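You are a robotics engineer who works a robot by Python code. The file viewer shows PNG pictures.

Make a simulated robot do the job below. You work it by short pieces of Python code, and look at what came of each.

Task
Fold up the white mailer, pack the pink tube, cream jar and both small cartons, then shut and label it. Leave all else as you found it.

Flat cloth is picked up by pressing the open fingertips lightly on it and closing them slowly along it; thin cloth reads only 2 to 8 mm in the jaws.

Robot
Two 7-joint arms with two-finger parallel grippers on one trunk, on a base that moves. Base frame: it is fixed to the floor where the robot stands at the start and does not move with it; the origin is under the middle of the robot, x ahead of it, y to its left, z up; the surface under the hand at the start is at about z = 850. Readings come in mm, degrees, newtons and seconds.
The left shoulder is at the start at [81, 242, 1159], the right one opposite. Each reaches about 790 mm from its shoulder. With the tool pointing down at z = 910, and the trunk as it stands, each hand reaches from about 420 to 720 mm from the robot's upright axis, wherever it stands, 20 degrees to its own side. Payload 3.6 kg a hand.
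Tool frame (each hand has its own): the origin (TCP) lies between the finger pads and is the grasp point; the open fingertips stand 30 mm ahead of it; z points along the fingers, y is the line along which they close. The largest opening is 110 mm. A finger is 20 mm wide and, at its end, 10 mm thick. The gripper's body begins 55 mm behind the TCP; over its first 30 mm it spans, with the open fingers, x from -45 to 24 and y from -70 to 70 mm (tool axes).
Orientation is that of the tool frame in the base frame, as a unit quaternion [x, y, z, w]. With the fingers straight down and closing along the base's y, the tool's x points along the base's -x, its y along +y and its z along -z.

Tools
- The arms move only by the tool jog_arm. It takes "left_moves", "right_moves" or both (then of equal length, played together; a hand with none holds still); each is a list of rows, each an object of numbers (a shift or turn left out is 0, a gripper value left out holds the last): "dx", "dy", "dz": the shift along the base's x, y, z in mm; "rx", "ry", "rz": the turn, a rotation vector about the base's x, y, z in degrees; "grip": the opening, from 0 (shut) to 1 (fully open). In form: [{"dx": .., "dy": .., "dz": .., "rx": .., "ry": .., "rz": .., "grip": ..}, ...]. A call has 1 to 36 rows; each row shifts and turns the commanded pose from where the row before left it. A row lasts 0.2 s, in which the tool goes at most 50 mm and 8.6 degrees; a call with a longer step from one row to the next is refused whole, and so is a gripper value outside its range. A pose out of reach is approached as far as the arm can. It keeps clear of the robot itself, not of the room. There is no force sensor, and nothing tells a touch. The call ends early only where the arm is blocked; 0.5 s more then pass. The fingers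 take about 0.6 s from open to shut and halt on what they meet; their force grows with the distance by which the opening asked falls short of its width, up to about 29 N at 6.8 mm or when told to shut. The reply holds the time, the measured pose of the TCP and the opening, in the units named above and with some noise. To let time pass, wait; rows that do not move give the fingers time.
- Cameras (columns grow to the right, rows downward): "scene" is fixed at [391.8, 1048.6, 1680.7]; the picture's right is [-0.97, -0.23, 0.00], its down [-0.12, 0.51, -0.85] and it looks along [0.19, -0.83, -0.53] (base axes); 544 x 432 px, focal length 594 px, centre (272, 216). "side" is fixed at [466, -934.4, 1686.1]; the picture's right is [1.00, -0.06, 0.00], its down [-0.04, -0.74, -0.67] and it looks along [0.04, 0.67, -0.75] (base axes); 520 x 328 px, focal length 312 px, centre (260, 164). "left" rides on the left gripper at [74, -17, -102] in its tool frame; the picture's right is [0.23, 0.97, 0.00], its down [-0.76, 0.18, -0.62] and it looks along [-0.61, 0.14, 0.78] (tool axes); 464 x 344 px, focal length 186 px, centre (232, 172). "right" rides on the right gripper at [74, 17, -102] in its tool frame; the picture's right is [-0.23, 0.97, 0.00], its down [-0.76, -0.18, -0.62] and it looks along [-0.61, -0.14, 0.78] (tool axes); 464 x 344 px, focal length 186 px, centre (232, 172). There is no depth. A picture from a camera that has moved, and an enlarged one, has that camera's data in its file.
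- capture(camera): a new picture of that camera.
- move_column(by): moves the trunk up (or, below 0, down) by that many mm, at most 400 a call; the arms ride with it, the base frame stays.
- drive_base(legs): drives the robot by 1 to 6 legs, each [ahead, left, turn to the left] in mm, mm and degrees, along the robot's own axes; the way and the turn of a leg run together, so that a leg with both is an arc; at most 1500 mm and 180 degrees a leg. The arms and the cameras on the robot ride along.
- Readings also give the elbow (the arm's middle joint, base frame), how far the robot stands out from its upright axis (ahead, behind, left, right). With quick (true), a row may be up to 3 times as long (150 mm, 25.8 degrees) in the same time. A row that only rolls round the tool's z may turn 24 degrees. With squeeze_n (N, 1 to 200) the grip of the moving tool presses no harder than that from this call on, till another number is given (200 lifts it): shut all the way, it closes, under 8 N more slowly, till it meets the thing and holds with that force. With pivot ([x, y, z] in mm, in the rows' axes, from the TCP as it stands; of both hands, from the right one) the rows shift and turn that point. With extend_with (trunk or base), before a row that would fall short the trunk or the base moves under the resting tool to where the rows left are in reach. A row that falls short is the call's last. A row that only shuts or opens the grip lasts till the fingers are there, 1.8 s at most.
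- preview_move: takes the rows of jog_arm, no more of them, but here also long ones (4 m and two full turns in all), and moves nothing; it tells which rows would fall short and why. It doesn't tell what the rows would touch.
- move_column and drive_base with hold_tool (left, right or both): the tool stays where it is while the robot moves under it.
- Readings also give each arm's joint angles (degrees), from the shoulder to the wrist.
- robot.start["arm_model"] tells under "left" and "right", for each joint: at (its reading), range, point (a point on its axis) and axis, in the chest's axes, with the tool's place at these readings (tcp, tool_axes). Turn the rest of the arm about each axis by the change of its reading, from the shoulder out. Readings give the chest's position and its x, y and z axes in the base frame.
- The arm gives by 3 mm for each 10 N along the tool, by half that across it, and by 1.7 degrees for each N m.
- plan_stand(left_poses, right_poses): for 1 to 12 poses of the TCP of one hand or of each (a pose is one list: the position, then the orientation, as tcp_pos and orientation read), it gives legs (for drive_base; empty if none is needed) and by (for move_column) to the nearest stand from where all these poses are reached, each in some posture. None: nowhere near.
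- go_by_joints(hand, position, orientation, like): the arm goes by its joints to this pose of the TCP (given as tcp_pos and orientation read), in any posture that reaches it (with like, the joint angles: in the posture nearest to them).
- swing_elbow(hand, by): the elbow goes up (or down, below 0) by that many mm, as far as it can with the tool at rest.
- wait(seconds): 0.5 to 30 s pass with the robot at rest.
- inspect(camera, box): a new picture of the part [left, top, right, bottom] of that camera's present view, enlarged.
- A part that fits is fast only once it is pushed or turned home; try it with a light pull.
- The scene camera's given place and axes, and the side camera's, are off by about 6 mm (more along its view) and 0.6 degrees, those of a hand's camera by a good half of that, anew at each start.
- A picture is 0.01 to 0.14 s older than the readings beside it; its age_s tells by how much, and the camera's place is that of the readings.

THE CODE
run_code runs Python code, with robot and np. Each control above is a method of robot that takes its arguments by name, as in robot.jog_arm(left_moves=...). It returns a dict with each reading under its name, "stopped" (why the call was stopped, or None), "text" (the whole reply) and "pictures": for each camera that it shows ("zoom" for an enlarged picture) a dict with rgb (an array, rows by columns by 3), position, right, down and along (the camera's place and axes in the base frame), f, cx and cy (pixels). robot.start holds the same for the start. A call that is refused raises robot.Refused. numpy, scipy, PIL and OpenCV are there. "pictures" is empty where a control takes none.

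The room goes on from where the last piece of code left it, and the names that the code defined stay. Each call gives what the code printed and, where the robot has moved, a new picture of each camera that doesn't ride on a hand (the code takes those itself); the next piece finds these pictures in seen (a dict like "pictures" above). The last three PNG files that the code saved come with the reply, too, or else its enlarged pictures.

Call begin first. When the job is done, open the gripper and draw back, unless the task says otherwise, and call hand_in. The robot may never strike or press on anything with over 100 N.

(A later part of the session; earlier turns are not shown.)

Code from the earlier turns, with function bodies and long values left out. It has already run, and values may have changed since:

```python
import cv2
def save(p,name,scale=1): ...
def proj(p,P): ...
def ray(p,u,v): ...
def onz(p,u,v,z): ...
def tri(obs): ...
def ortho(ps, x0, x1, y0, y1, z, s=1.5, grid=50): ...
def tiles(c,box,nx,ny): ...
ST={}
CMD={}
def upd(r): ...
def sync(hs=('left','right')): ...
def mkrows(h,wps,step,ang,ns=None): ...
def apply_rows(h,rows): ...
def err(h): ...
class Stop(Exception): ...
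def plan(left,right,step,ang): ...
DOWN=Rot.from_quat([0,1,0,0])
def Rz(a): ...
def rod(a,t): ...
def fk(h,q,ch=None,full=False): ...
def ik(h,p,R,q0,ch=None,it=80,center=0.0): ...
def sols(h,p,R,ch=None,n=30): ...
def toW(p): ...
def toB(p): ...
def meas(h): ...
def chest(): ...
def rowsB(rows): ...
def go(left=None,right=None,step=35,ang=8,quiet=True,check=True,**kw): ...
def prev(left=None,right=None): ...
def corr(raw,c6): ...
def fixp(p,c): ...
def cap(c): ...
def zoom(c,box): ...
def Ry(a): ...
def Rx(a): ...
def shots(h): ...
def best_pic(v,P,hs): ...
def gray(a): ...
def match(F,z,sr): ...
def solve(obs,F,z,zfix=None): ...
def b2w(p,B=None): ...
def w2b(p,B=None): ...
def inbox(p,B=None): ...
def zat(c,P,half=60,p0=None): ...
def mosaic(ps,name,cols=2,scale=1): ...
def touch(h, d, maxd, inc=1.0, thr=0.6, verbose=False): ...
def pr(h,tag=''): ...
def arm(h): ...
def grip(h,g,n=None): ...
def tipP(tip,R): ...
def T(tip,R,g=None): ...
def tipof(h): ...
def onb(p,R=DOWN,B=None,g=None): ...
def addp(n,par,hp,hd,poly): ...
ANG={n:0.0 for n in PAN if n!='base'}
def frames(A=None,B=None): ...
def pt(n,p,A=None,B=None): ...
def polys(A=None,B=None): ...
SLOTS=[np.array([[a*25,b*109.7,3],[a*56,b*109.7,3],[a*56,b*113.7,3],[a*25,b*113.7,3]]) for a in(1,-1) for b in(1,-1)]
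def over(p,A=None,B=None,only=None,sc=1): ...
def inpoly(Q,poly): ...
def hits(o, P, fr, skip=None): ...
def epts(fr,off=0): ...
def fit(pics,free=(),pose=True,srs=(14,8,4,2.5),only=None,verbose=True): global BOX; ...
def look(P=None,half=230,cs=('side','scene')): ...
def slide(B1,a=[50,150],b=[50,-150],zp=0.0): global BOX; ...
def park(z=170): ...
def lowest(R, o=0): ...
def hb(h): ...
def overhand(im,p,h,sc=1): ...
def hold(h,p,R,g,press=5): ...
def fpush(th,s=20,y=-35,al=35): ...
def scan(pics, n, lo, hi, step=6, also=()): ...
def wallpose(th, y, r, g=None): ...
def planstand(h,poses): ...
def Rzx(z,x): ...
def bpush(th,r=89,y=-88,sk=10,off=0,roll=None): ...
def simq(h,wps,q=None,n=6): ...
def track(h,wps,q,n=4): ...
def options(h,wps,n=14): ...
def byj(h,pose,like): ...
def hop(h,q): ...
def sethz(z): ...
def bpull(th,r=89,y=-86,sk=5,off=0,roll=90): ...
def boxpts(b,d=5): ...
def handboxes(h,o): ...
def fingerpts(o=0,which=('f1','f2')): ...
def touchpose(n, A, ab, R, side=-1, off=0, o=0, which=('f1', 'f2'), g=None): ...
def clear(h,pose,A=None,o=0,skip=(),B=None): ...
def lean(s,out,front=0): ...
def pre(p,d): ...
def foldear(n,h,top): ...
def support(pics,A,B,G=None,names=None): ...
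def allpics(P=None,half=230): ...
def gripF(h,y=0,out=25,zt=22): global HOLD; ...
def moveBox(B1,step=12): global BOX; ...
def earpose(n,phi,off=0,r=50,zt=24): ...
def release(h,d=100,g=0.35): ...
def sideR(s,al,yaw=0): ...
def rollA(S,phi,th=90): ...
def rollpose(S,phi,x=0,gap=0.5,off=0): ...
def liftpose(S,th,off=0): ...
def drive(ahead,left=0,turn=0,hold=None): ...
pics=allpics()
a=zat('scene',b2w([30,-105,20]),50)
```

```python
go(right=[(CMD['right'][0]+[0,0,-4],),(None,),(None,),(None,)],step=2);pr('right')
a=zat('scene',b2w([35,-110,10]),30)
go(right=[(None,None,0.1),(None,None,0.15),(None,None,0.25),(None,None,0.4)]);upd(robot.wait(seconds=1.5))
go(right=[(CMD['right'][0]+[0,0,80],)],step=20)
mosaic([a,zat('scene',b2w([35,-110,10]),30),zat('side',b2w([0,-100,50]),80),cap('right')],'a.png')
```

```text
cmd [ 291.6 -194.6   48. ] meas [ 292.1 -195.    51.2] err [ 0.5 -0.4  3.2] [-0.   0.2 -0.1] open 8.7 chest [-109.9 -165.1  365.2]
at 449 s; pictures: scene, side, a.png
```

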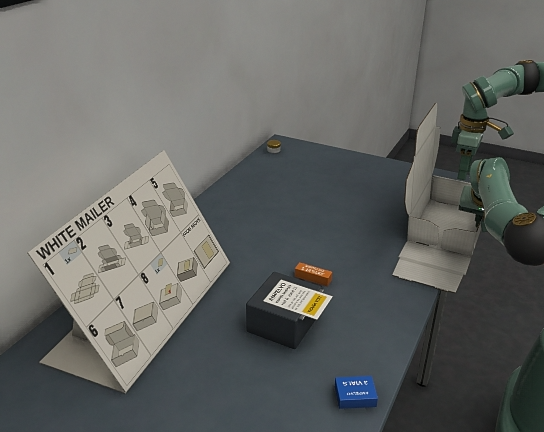

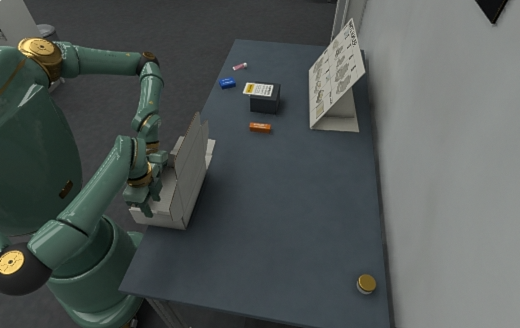

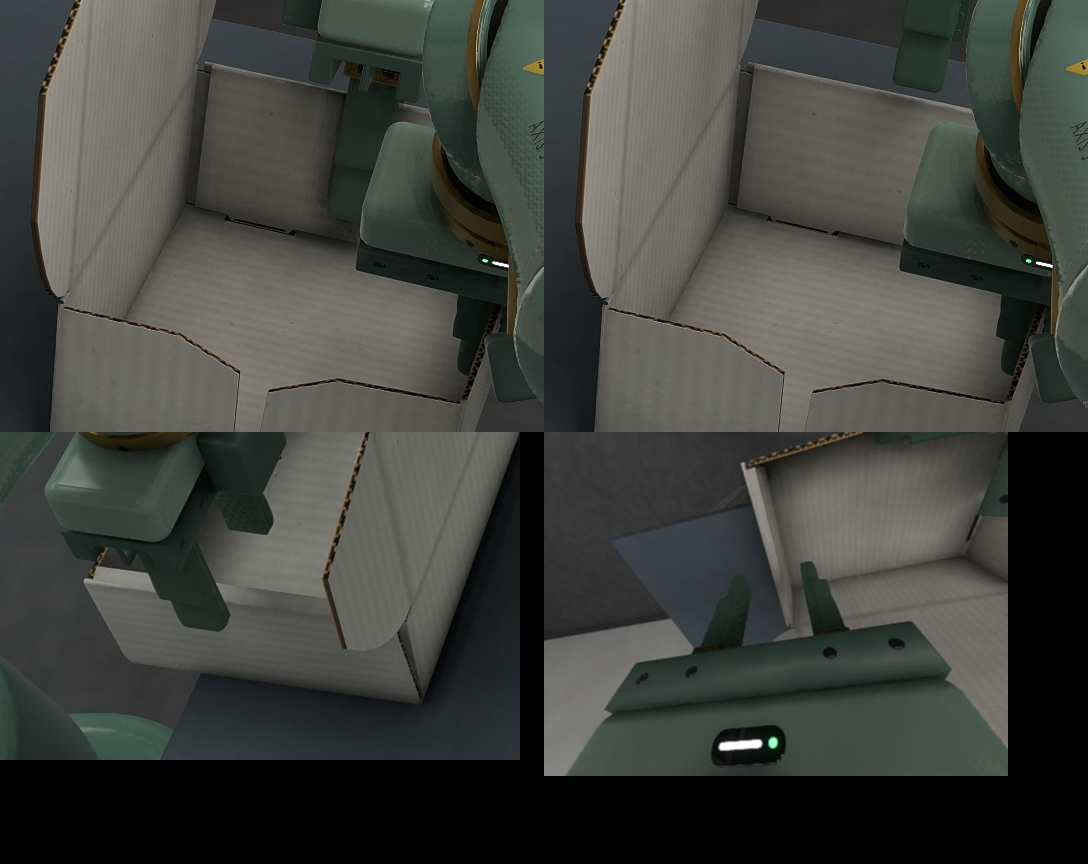

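```python
ANG.update(oR=90,sR=90,iR=90,eFR=90,eBR=90)
release('left',100);go(left=[onb([-70,120,130],sideR(1,15,10),g=0)],right=[onb([-50,-260,130],lean(-1,20))])
drive(0,160)
pics=allpics();fit(pics,['F','B','oR','eFL','eBL','oL'])
print(clear('right',onb([-76,5,22],lean(-1,20)),o=3,skip=['F']))
gripF('right',5,20)
go(left=[onb([-50,320,70],sideR(1,30,15))]);arm('left')
upd(robot.swing_elbow(hand='left',by=-90));arm('left');sync(['left'])
pics=allpics();fit(pics,['F','B','oR','eFL','eBL','oL'])
p=liftpose('L',0,8)
w=[pre(p,[-20,55,45]),pre(p,[-20,50,10]),pre(p,[-6,0,0])]+[liftpose('L',t) for t in(0,30,60,90)]
print(prev(left=w),p[0]+p[1].apply([0,0,30]))
mosaic([over(p) for p in pics],'a.png')
```

```text
robot [-155.1   -3.9] 0.0 chest [-110.6   -5.2  365.7]
BOX [291.5 -77.9   0.1] n 831 med 0.52 {'F': (89.6, 51), 'B': (85.2, 48), 'oR': (85.0, 65), 'eFL': (90.7, 28), 'eBL': (93.7, 42), 'oL': (0.9, 57)}
{'f1': (16, 'base'), 'f2': (16, 'base'), 'body': (18, 'F'), 'cam': (27, 'oR'), 'zmin': 93}
grip 2.7
left q [ 73.2  76.8 -84.1 122.8 109.7 -61.5  71.1] elbow [  3.9 534.  325.7]
left q [ 25.4  65.4 -26.6 122.9 109.  -85.9  79. ] elbow [-21.7 516.7 235.9]
BOX [291.2 -79.1   0.1] n 592 med 0.55 {'F': (90.9, 23), 'B': (85.2, 50), 'oR': (93.4, 17), 'eFL': (92.0, 18), 'eBL': (94.2, 40), 'oL': (0.3, 43)}
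every row is in reach [234.8 165.8 -41.1]
at 464 s; pictures: scene, side, a.png
```

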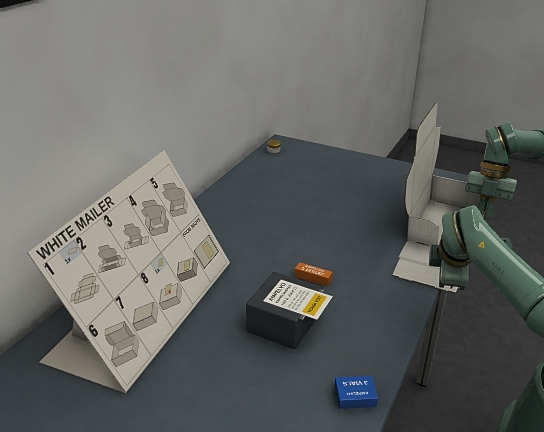

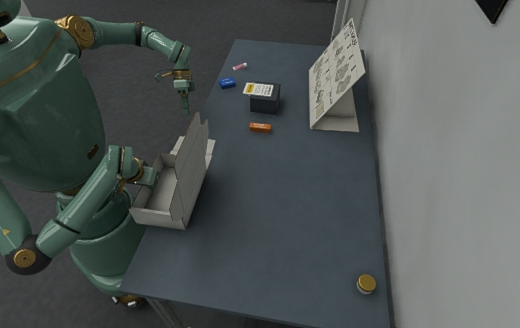

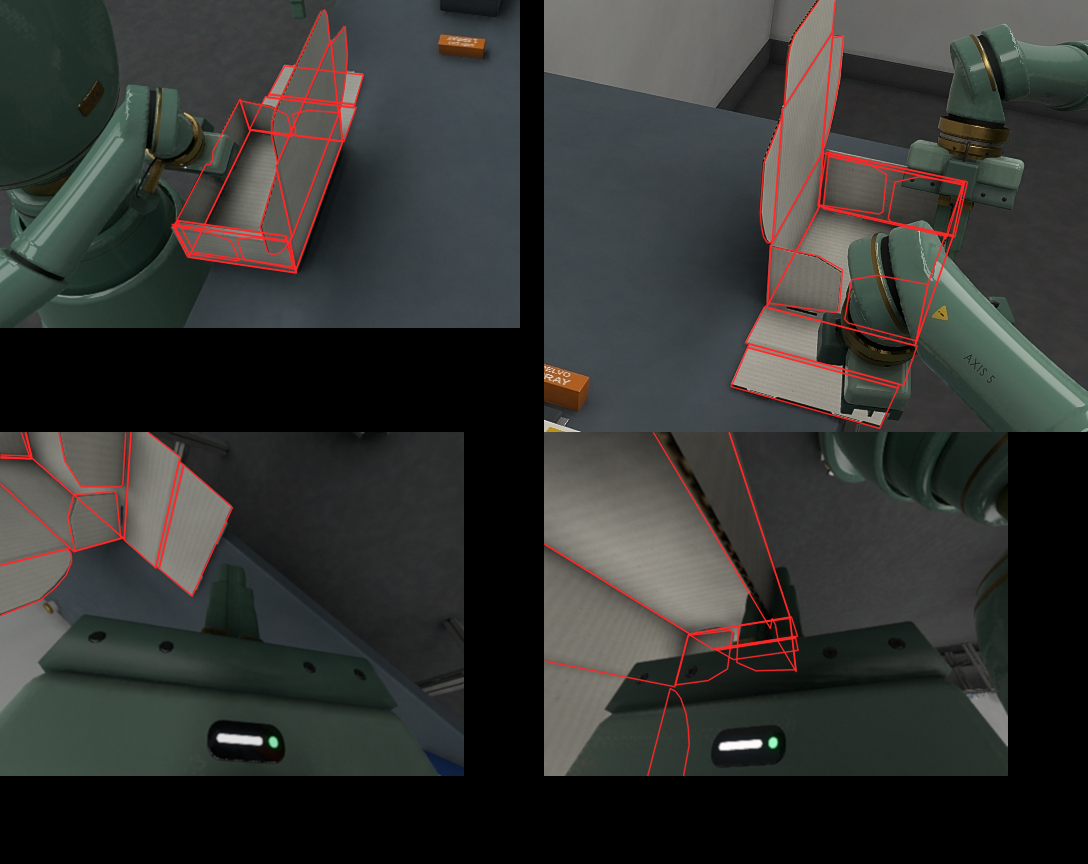

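```python
ANG['oR']=90;ANG['oL']=0
def lowx(h,p,o=0):
    P=np.vstack([p[1].apply(boxpts(b,6))+p[0] for bs in handboxes(h,o).values() for b in bs]);m=P[:,2]<3
    return round(P[m,0].max(),1) if m.any() else None
print([lowx('left',q) for q in w[:5]],lowx('left',liftpose('L',10)))
go(left=w[:3],step=20);arm('left')
go(left=[pre(liftpose('L',0),[-3,0,0]),pre(liftpose('L',10),[-2,0,0])]+[liftpose('L',t) for t in(20,30,40,50,60,70,80,90)],step=10,ang=5);pr('left')
pics=allpics();scan(pics,'oL',70,95);fit(pics,['F','B','oL','iL'])
mosaic([over(pics[0]),over(pics[1])],'a.png')
```

```text
[np.float64(222.4), np.float64(226.0), np.float64(241.7), np.float64(246.0), None] 247.7
left q [ -1.4  44.5 -18.6 109.  104.5 -55.9  37.7] elbow [-97.8 451.  132.3]
 cmd [291.   66.3 151.1] meas [291.3  65.8 151.4] err [ 0.3 -0.5  0.3] [-0.2  0.3  0.1] open 0.0 chest [-110.9   -4.6  364.4]
BOX [291.9 -80.2  -0.5] n 484 med 0.7 {'F': (92.4, 20), 'B': (85.2, 37), 'oL': (86.5, 41), 'iL': (8.6, 49)}
at 473 s; pictures: scene, side, a.png
```

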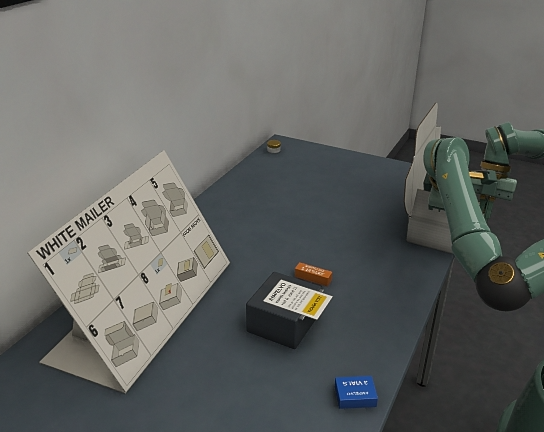

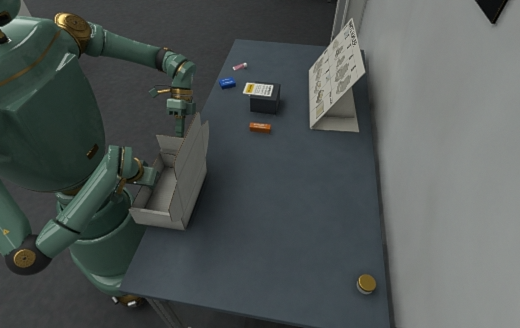

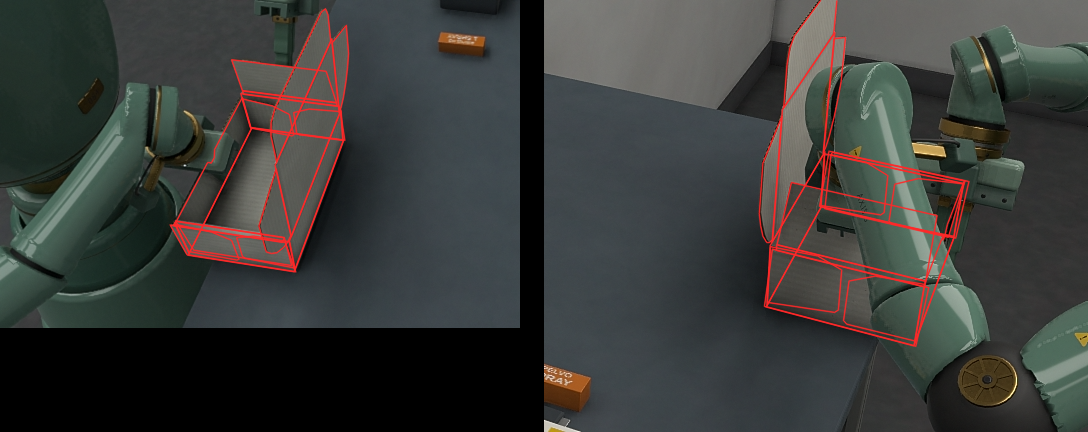

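```python
go(left=[rollpose('L',0)],step=4)
go(left=[rollpose('L',a) for a in(15,30,45,60,75,90,100)],step=6,ang=4);pr('left')
ANG.update(rollA('L',100));pics=allpics();fit(pics,['F','B','iL']);a=zat('side',b2w([0,90,60]),80)
go(left=[rollpose('L',a) for a in(110,120,130,140,148)],step=5,ang=3);pr('left')
go(left=[onb([0,114,19],DOWN,g=0.47)],step=2.5,ang=2);pr('left')
mosaic([a,zat('side',b2w([0,90,60]),80),zat('scene',b2w([0,100,40]),80),cap('left')],'a.png')
```

```text
cmd [292.9  33.2  85.8] meas [292.8  32.3  88.4] err [-0.  -0.9  2.6] [-0.2  0.4  0.3] open 52.6 chest [-111.    -4.7  364.3]
BOX [291.1 -79.9  -0.2] n 443 med 0.59 {'F': (91.3, 34), 'B': (85.1, 43), 'iL': (48.7, 35)}
 cmd [291.5  29.2  61.3] meas [291.1  28.6  63.2] err [-0.3 -0.5  1.9] [-0.2  0.3  0.3] open 35.3 chest [-111.1   -4.8  364.3]
 cmd [291.5  34.1  49. ] meas [293.2  33.9  49.2] err [ 1.7 -0.2  0.2] [-0.3 -0.   0.3] open 51.7 chest [-111.2   -4.4  366. ]
at 483 s; pictures: scene, side, a.png
```

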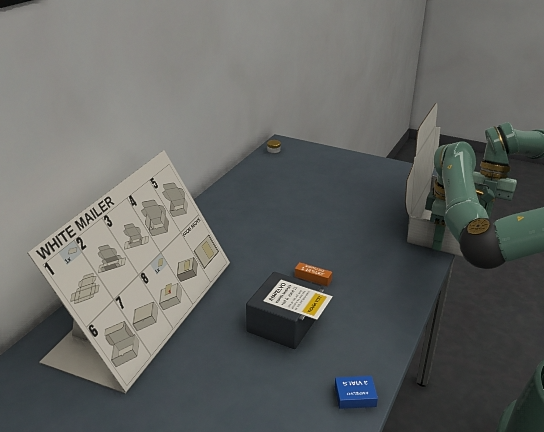

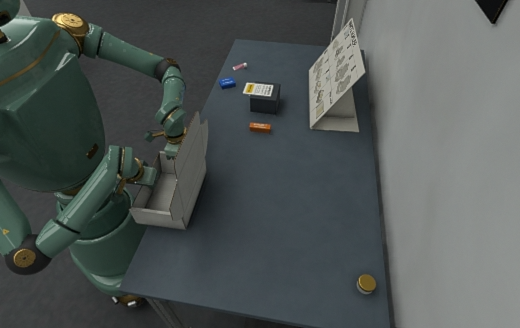

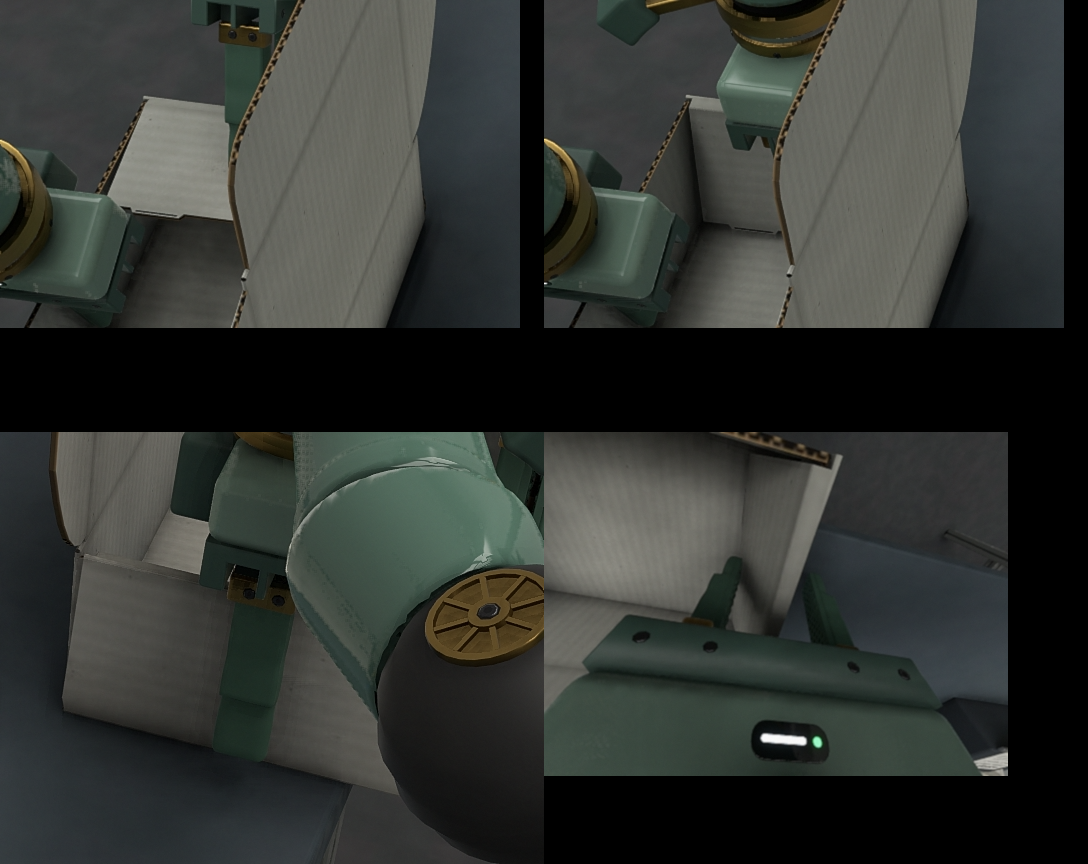

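```python
for g in(0.35,0.25,0.18,0.1,0.0):
    go(left=[(CMD['left'][0]+[0,0.2,0.7],None,g),(None,),(None,)]);print(g,ST['left_opening'],err('left')[0])
a=zat('side',b2w([-35,110,10]),30)
if ST['left_opening']<11:
    go(left=[(CMD['left'][0]+[0,0,-4],),(None,),(None,),(None,)],step=2);pr('left')
    go(left=[(None,None,0.1),(None,None,0.15),(None,None,0.25),(None,None,0.4)]);upd(robot.wait(seconds=1.5))
    go(left=[(CMD['left'][0]+[0,0,80],)],step=20)
mosaic([a,zat('side',b2w([-35,110,10]),30),zat('scene',b2w([0,0,40]),120),cap('left')],'a.png')
```

```text
0.35 39.0 [ 2.  -1.1  1. ]
0.25 28.3 [-1.7 -2.2 -0.5]
0.18 23.2 [-0.8 -2.6  0.8]
0.1 18.5 [-0.  -1.9  0.4]
0.0 9.4 [ 0.9 -0.4 -0.6]
 cmd [291.5  35.1  48.5] meas [292.6  34.7  51.7] err [ 1.1 -0.4  3.2] [0.2 0.5 0.3] open 8.6 chest [-111.5   -4.6  365.8]
at 495 s; pictures: scene, side, a.png
```

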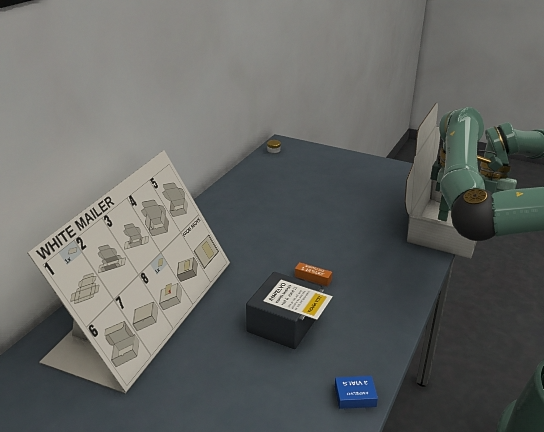

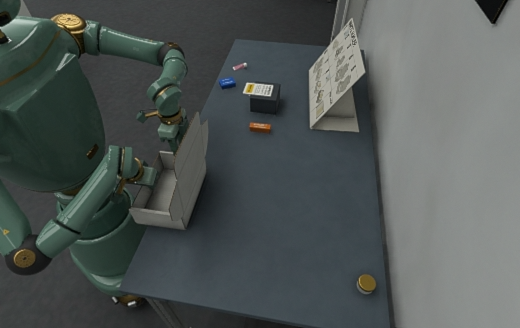

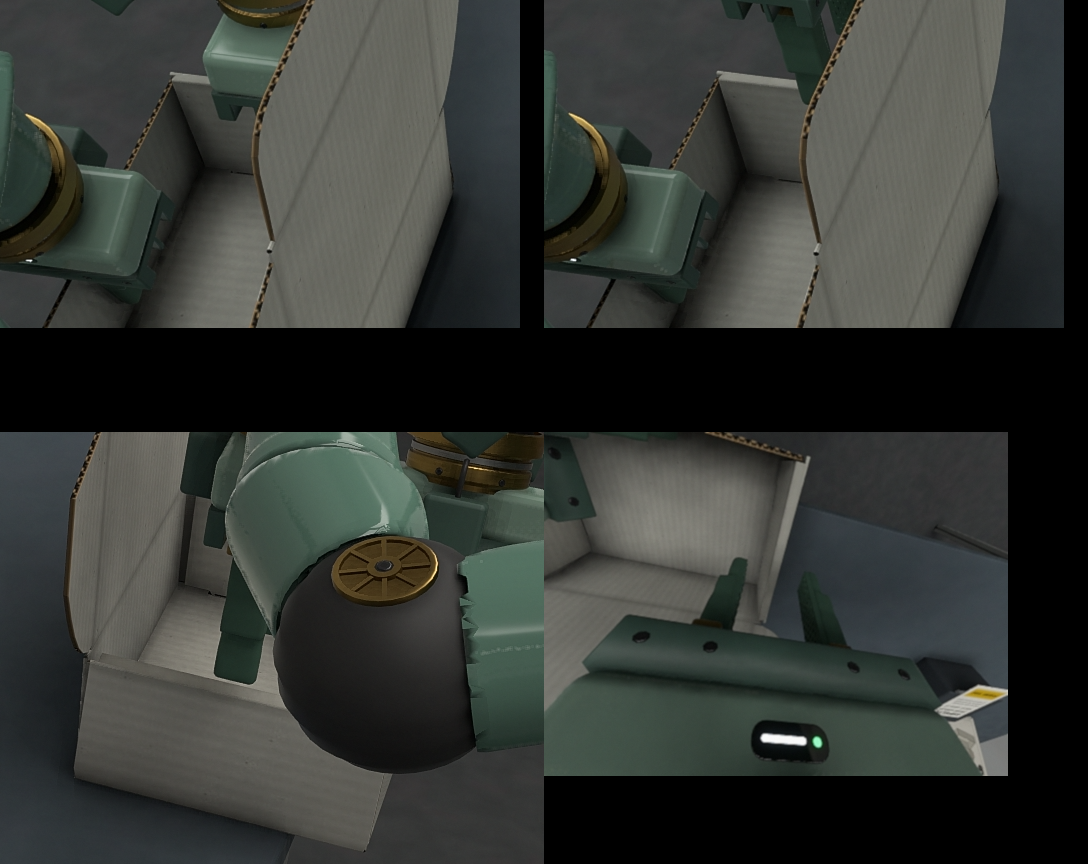

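```python
ANG.update(oL=90,sL=90,iL=90,eFL=90,eBL=90,F=90)
go(left=[(CMD['left'][0]+[-30,130,30],None,1.0)])
moveBox([385,-30,0]);release('right',100,0.35)
go(right=[T([280,-280,170],DOWN,1.0)])
drive(70,-25)
go(left=[onb([-25,0,150],Ry(-8)*DOWN)]);robot.wait(seconds=0.5)
pics=allpics();fit(pics,['F','B','lid'])
lp=cap('left')
mosaic([over(lp)]+[zat('left',b2w([a*40,b*111,3]),28,lp) for a in(1,-1) for b in(1,-1)]+[zat('scene',b2w([0,-111,20]),70)],'a.png',3)
```

```text
robot [-85.2 -27.5] 0.3000000000000007 chest [-40.  -28.5 364.4]
BOX [385.5 -30.8  -0.3] n 679 med 0.66 {'F': (90.2, 148), 'B': (86.4, 40), 'lid': (-0.2, 5)}
at 508 s; pictures: scene, side, a.png
```

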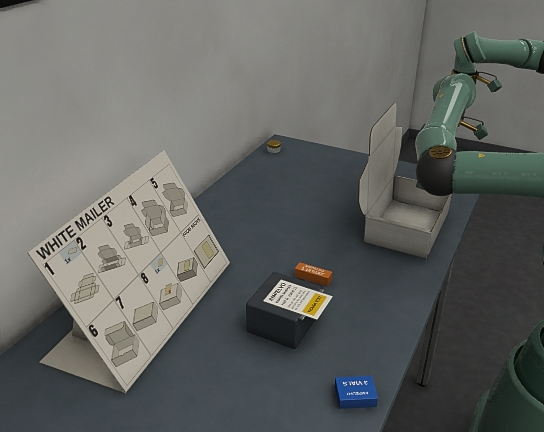

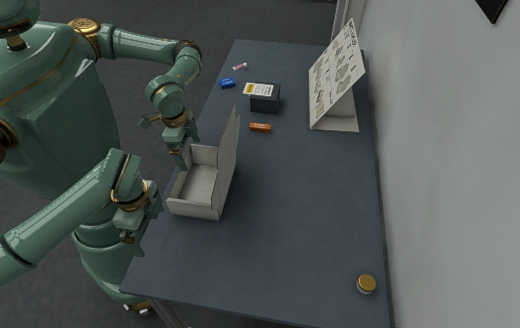

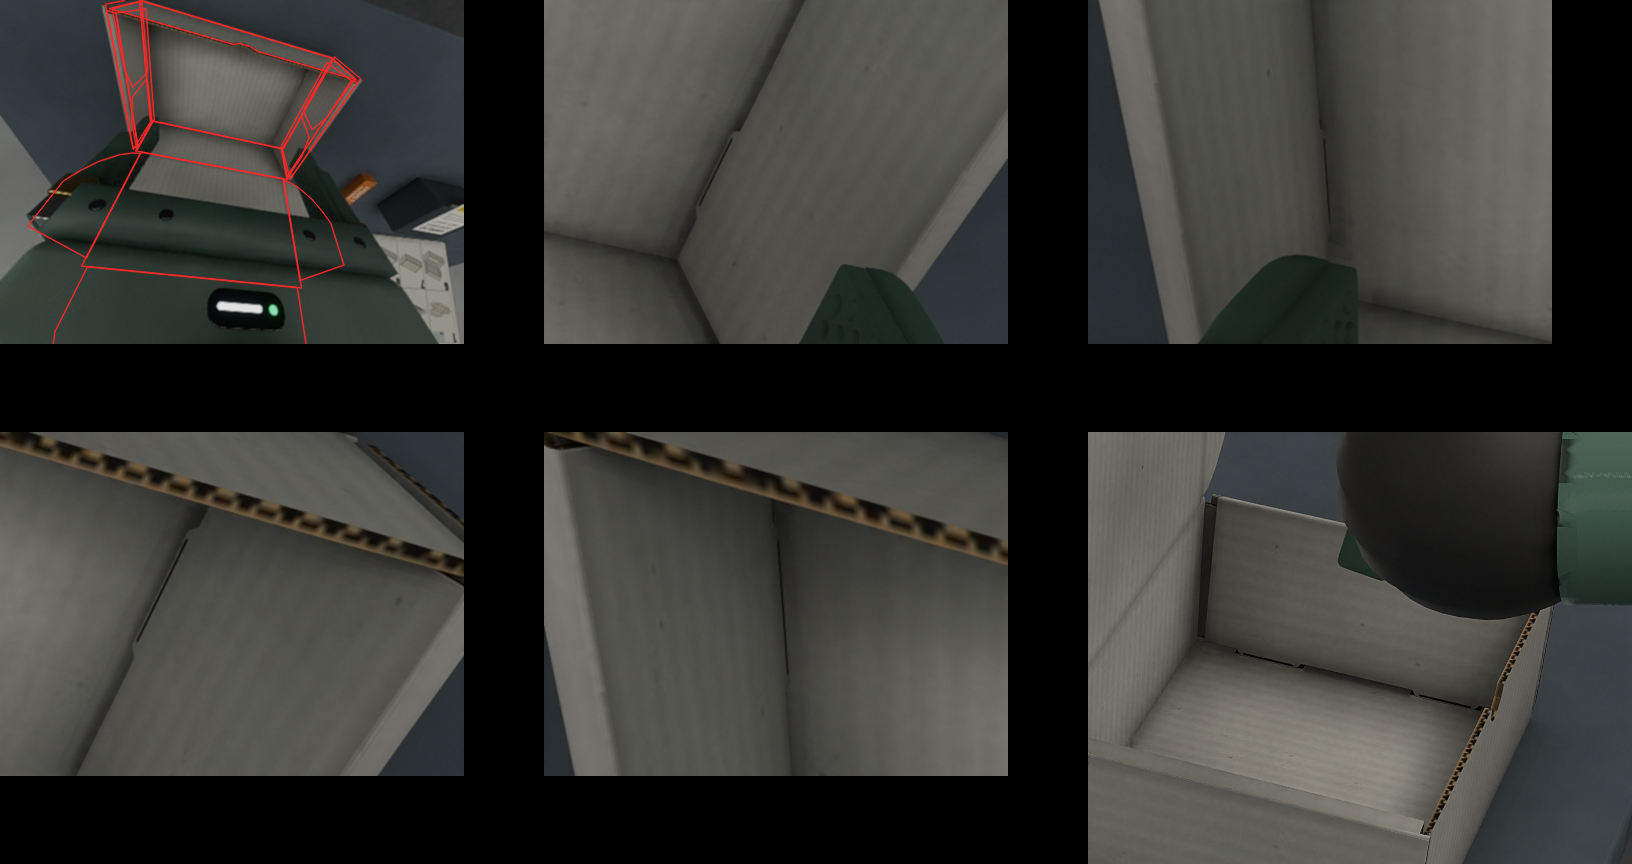

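```python
go(left=[T([290,280,170],DOWN)])
go(right=[onb([-25,-20,115],Rz(60)*Ry(-10)*DOWN)]);robot.wait(seconds=0.5)
rp=cap('right')
def mark(p,Ps,col=(255,255,0)):
    im=p['rgb'].copy()
    for P in Ps: cv2.polylines(im,[np.round((proj(p,b2w(P))-.5)*16).astype(np.int32)],True,col,1,cv2.LINE_AA,4)
    return im
z=[zat('right',b2w([a*40,111,3]),25,rp) for a in(1,-1)]
mosaic([rp,z[0],z[1],mark(z[0],SLOTS),mark(z[1],SLOTS),zat('side',b2w([-35,110,10]),30)],'a.png',3)
```

```text
at 513 s; pictures: scene, side, a.png
```

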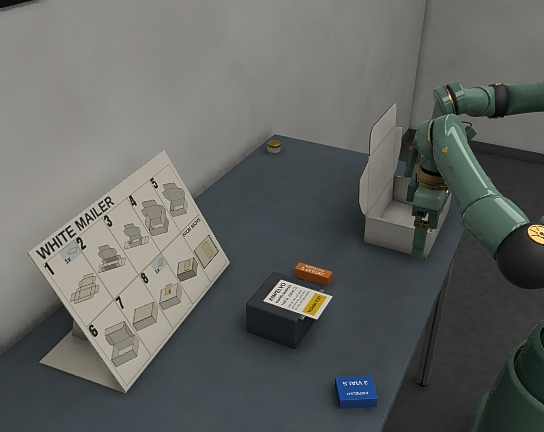

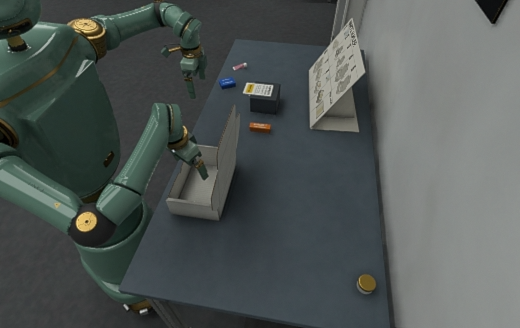

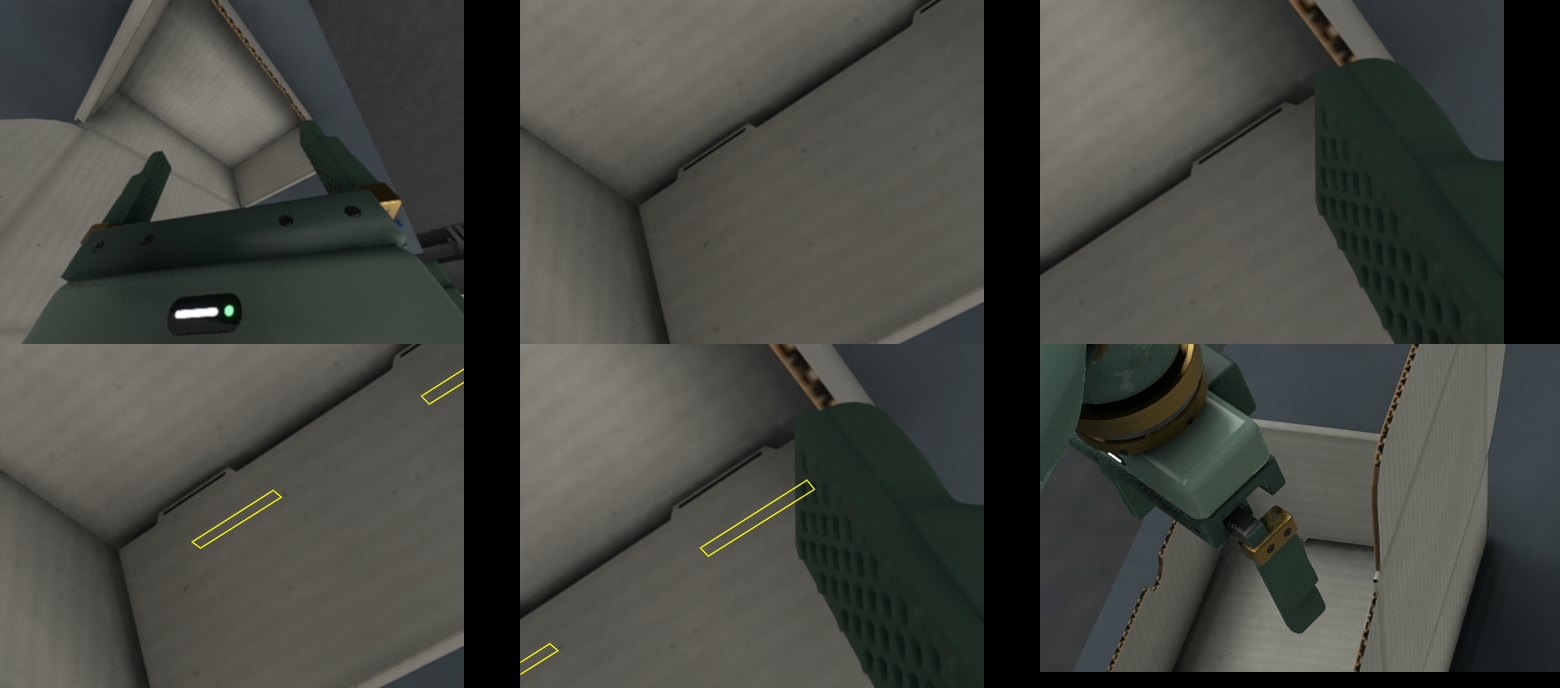

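```python
go(right=[onb([-30,-75,110],Rz(75)*Ry(-22)*DOWN)])
go(left=[onb([0,114,130],DOWN,g=0.5),onb([0,114,90],DOWN)]);go(left=[onb([0,113,26],DOWN)],step=15)
for g in(0.35,0.25,0.15,0.0):
    go(left=[(CMD['left'][0]+[0,0.5,0.3],None,g),(None,),(None,)]);print(g,ST['left_opening'],err('left')[0])
def tabs(h='right',b=1):
    rp=cap(h);return [zat(h,b2w([a*40,b*111,3]),22,rp) for a in(1,-1)]
z0=tabs()
print(grip('left',5/110))
for i in range(4):
    go(left=[(CMD['left'][0]+[0,0,-3],),(None,),(None,)],step=3);print(meas('left')[0],err('left')[0],ST['left_opening'])
z1=tabs()
mosaic(z0+z1,'a.png',2)
```

```text
0.35 38.9 [1.1 0.1 1.4]
0.25 27.9 [ 1.5 -0.4  1.6]
0.15 16.8 [ 1.  -0.2  1. ]
0.0 8.3 [ 0.8 -0.4  1.2]
8.3
[386.2  84.5  58.6] [0.  0.3 4.4] 8.9
[386.2  84.4  58.2] [0.1 0.2 7. ] 9.0
[387.   84.4  57.8] [0.9 0.2 9.6] 9.0
[386.5  84.   56.5] [ 0.4 -0.2 11.3] 9.3
at 530 s; pictures: scene, side, a.png
```

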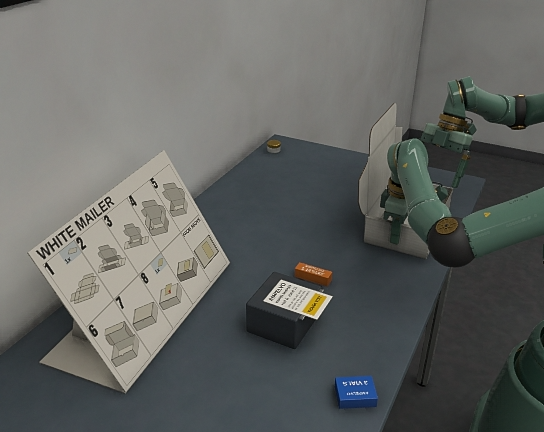

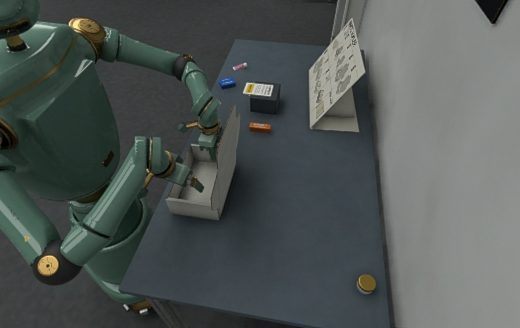

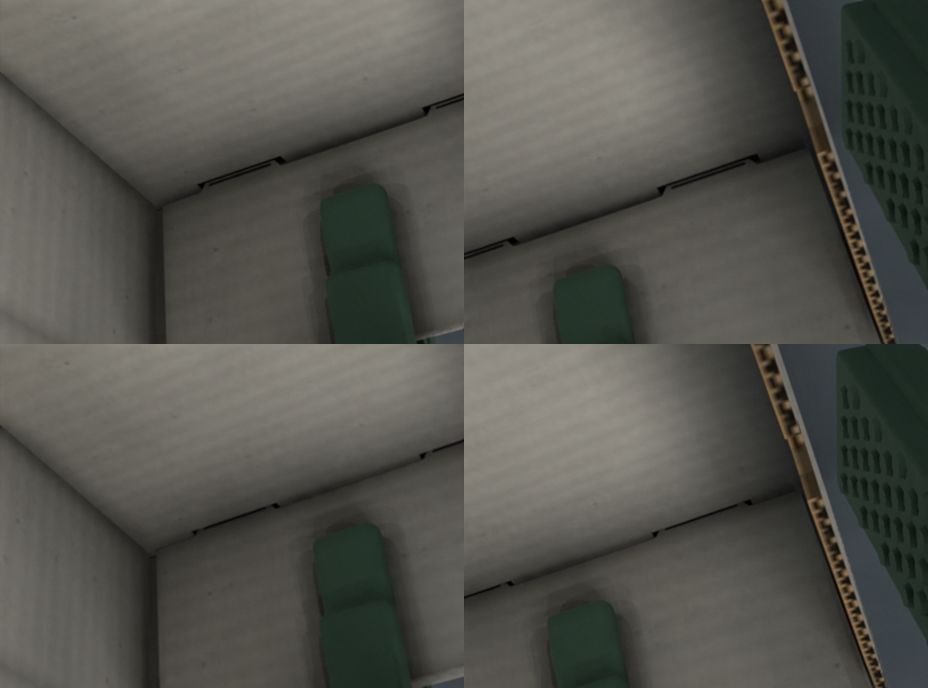

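```python
go(left=[(CMD['left'][0]+[0,0,5],)],step=2)
go(left=[(None,None,0.08),(None,),(None,None,0.11),(None,),(None,None,0.2),(None,None,0.4)]);upd(robot.wait(seconds=1.5))
go(left=[onb([0,114,110],DOWN)],step=20);upd(robot.wait(seconds=3))
z1=tabs()
go(left=[T([300,240,150],DOWN,1.0)],right=[T([290,-290,160],DOWN)])
go(left=[onb([-30,75,110],Rz(-75)*Ry(-22)*DOWN)]);robot.wait(seconds=0.5)
z2=tabs('left',-1)
mosaic([mark(z,SLOTS) for z in z1]+z2,'a.png',2)
```

```text
at 544 s; pictures: scene, side, a.png
```

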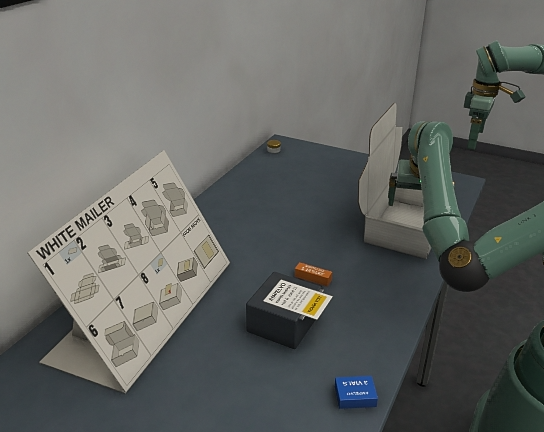

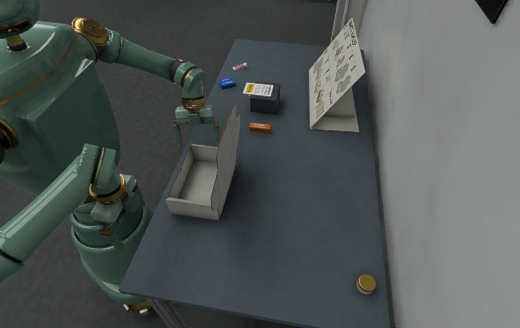

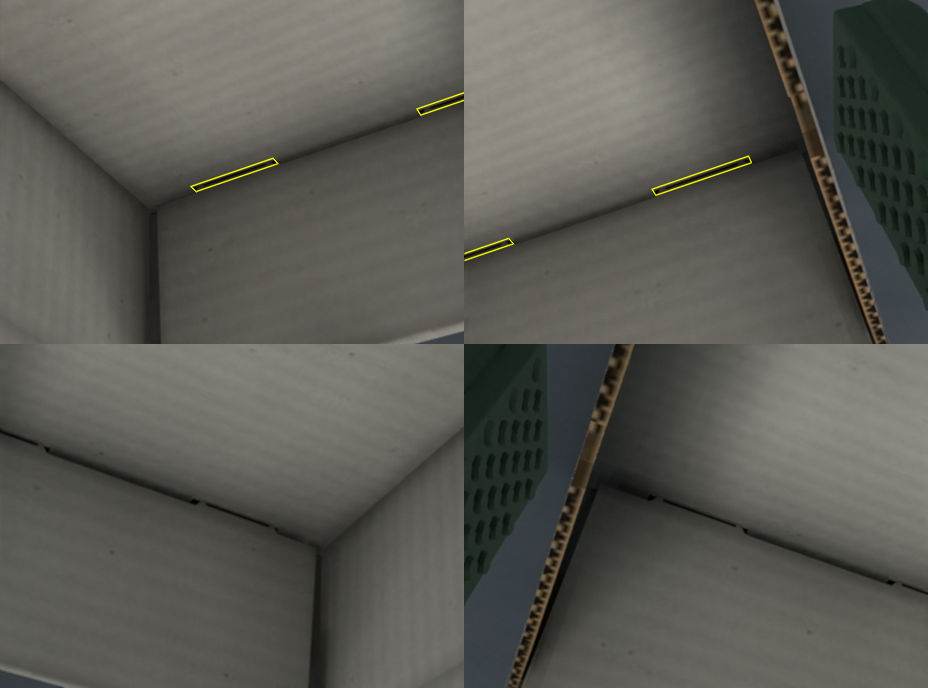

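```python
go(right=[onb([0,-200,130],DOWN,g=0),onb([0,-110,95],DOWN)]);
go(right=[onb([0,-110,80],DOWN)],step=6)
for zt in(76,73,70,68):
    go(right=[onb([0,-110,zt],DOWN),(None,),(None,)],step=3);print(zt,tipof('right'),err('right')[0])
z1=tabs('left',-1)
go(right=[onb([0,-110,110],DOWN)],step=8);upd(robot.wait(seconds=1))
z2=tabs('left',-1)
mosaic(z1+z2,'a.png',2)
```

```text
76 [ 386.4 -139.9   77.2] [1.1 0.8 1.2]
73 [ 384.7 -139.4   77. ] [-0.4  1.2  4. ]
70 [ 384.8 -139.4   76.8] [-0.4  1.3  6.8]
68 [ 384.7 -139.3   76.7] [-0.5  1.4  8.7]
at 552 s; pictures: scene, side, a.png
```

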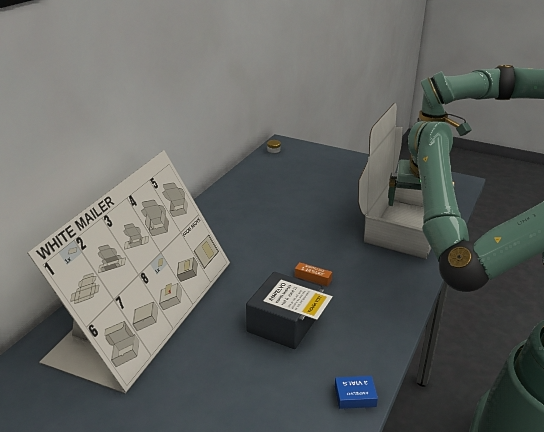

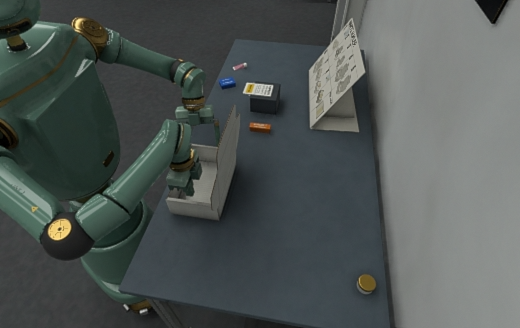

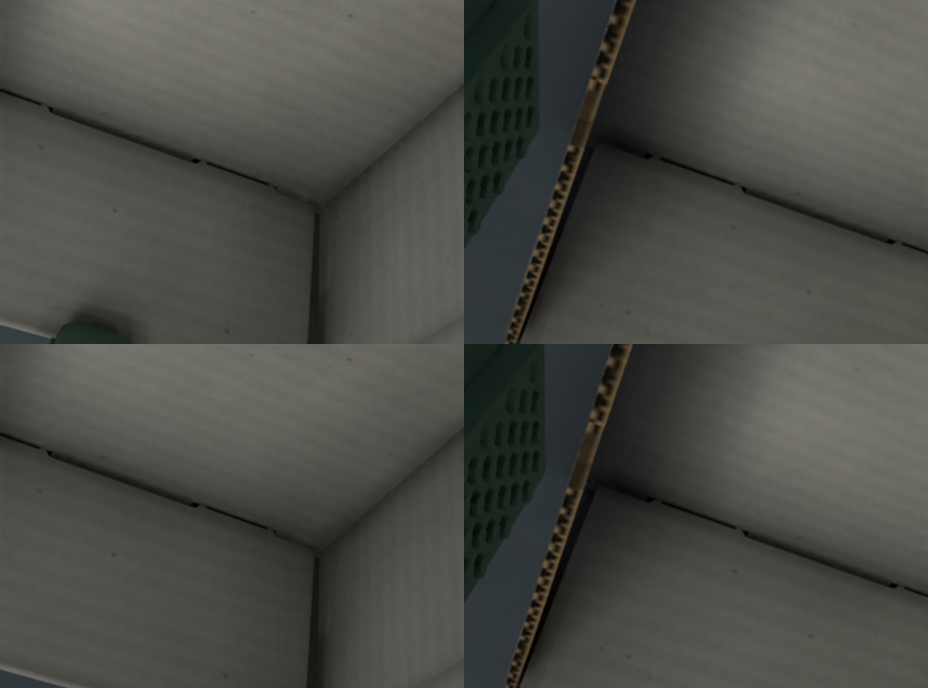

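```python
go(right=[onb([0,-114,100],DOWN,g=0.4)]);go(right=[onb([0,-114,27],DOWN)],step=15)
for g in(0.25,0.15,0.0):
    go(right=[(None,None,g),(None,),(None,)]);print(g,ST['right_opening'],err('right')[0])
z0=tabs('left',-1)
print(grip('right',5/110))
for i in range(4):
    go(right=[(CMD['right'][0]+[0,0,-3],),(None,),(None,)],step=3);print(meas('right')[0],err('right')[0],ST['right_opening'])
z1=tabs('left',-1)
go(right=[(CMD['right'][0]+[0,0,5],)],step=2)
go(right=[(None,None,0.08),(None,),(None,None,0.11),(None,),(None,None,0.2),(None,None,0.4)]);upd(robot.wait(seconds=1.5))
go(right=[onb([0,-114,110],DOWN)],step=20);upd(robot.wait(seconds=2))
z2=tabs('left',-1)
mosaic([z0[0],z1[0],z2[0],z0[1],z1[1],z2[1]],'a.png',3)
```

```text
0.25 27.4 [ 0.7  1.1 -1.5]
0.15 16.4 [-0.4  0.3 -1.8]
0.0 8.5 [-0.7 -0.1 -1.9]
8.7
[ 383.5 -143.6   55.9] [-1.4  1.2  1.9] 8.8
[ 383.5 -143.6   55.9] [-1.4  1.2  4.9] 8.8
[ 385.  -144.1   55.4] [0.  0.7 7.4] 9.0
[ 384.  -143.4   54.3] [-1.   1.4  9.3] 9.0
at 569 s; pictures: scene, side, a.png
```

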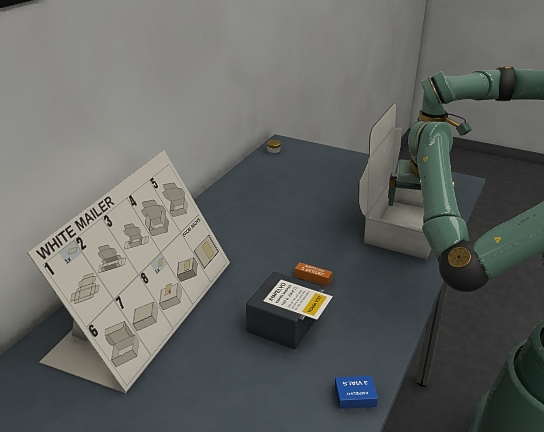

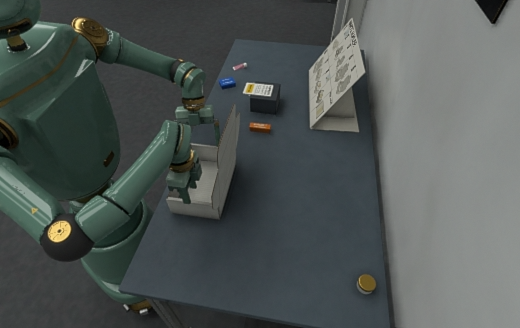

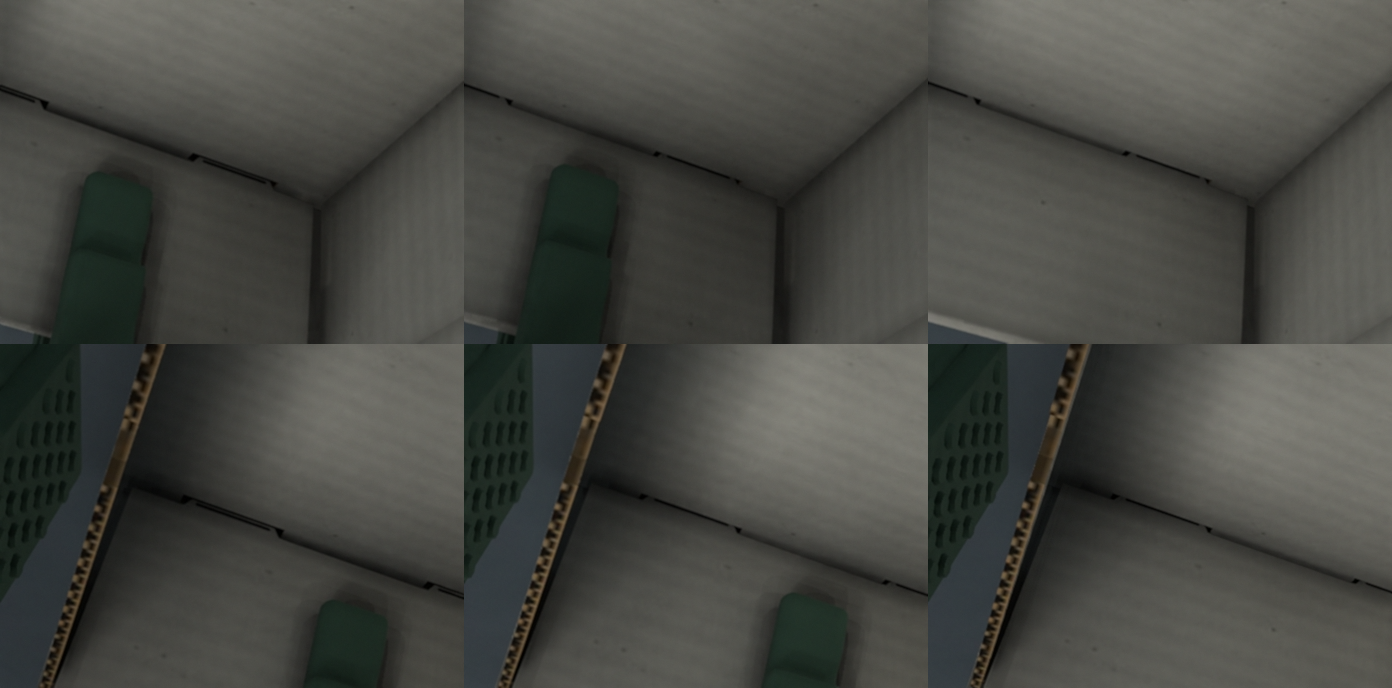

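```python
go(left=[T([300,240,170],DOWN,0.6)],right=[T([270,-250,170],DOWN,0.6)])
go(left=[T([290,300,170],DOWN)],right=[T([230,-250,170],DOWN)])
drive(0,420)
go(left=[T([350,720,120],DOWN)]);robot.wait(seconds=0.5)
lp=cap('left');TB=[zat('left',[345,715,8],70,lp),zat('side',[345,715,8],50),zat('scene',[345,715,8],50)]
mosaic([lp,ortho(TB[0],280,420,630,800,10,3,20),TB[1]],'a.png',3)
```

```text
robot [-87.8 387.1] 0.09999999999999964 chest [-41.9 388.2 366.3]
at 577 s; pictures: scene, side, a.png
```

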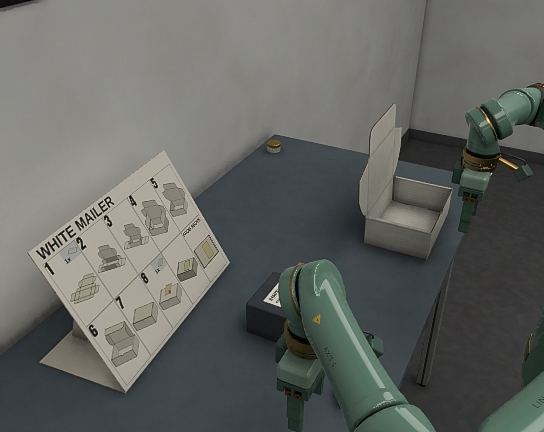

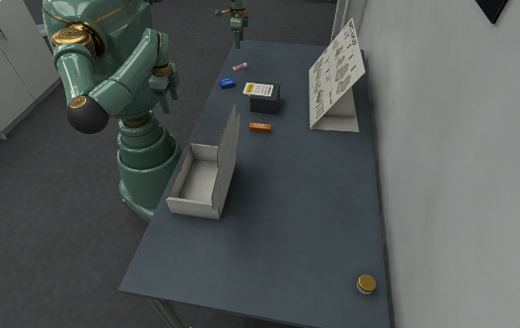

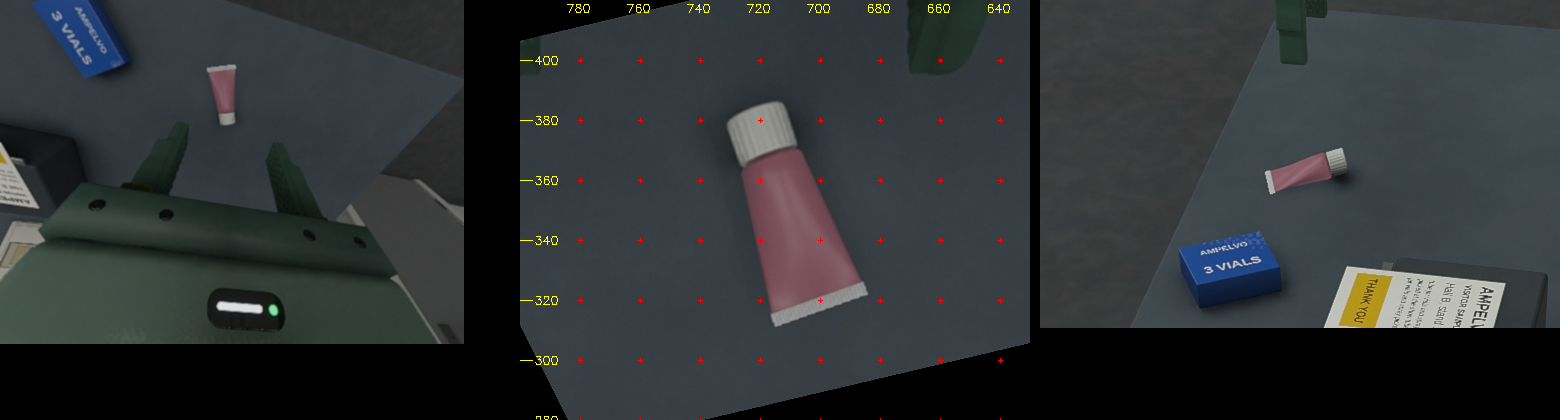

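```python
Rt=Rz(18.5)*DOWN;pt_=[360,714]
go(left=[T(pt_+[45],Rt,0.45)]);go(left=[T(pt_+[3],Rt)],step=10);pr('left')
print(grip('left',0,9));upd(robot.wait(seconds=0.7));print(ST['left_opening'])
go(left=[T(pt_+[60],Rt)],step=12);a=cap('left');print(ST['left_opening'])
go(left=[T([320,600,150],Rz(-45)*DOWN)],step=25)
drive(0,-480);print(ST['left_opening'],CMD['left'][0],CMD['right'][0])
pics=allpics();fit(pics,['F','B'])
mosaic([a,cap('left')],'a.png')
```

```text
cmd [360. 714.  33.] meas [360.4 712.5  33.2] err [ 0.4 -1.5  0.2] [ 0.1 -0.1  0. ] open 49.9 chest [-43.  386.1 366. ]
23.7
23.7
23.7
robot [-85.9 -95. ] 0.09999999999999964 chest [-40.2 -96.1 363.8]
23.7 [321.6 115.3 179.4] [ 229.8 -317.   199.8]
BOX [384.6 -27.   -0.1] n 692 med 0.63 {'F': (90.1, 150), 'B': (86.3, 40)}
at 590 s; pictures: scene, side, a.png
```

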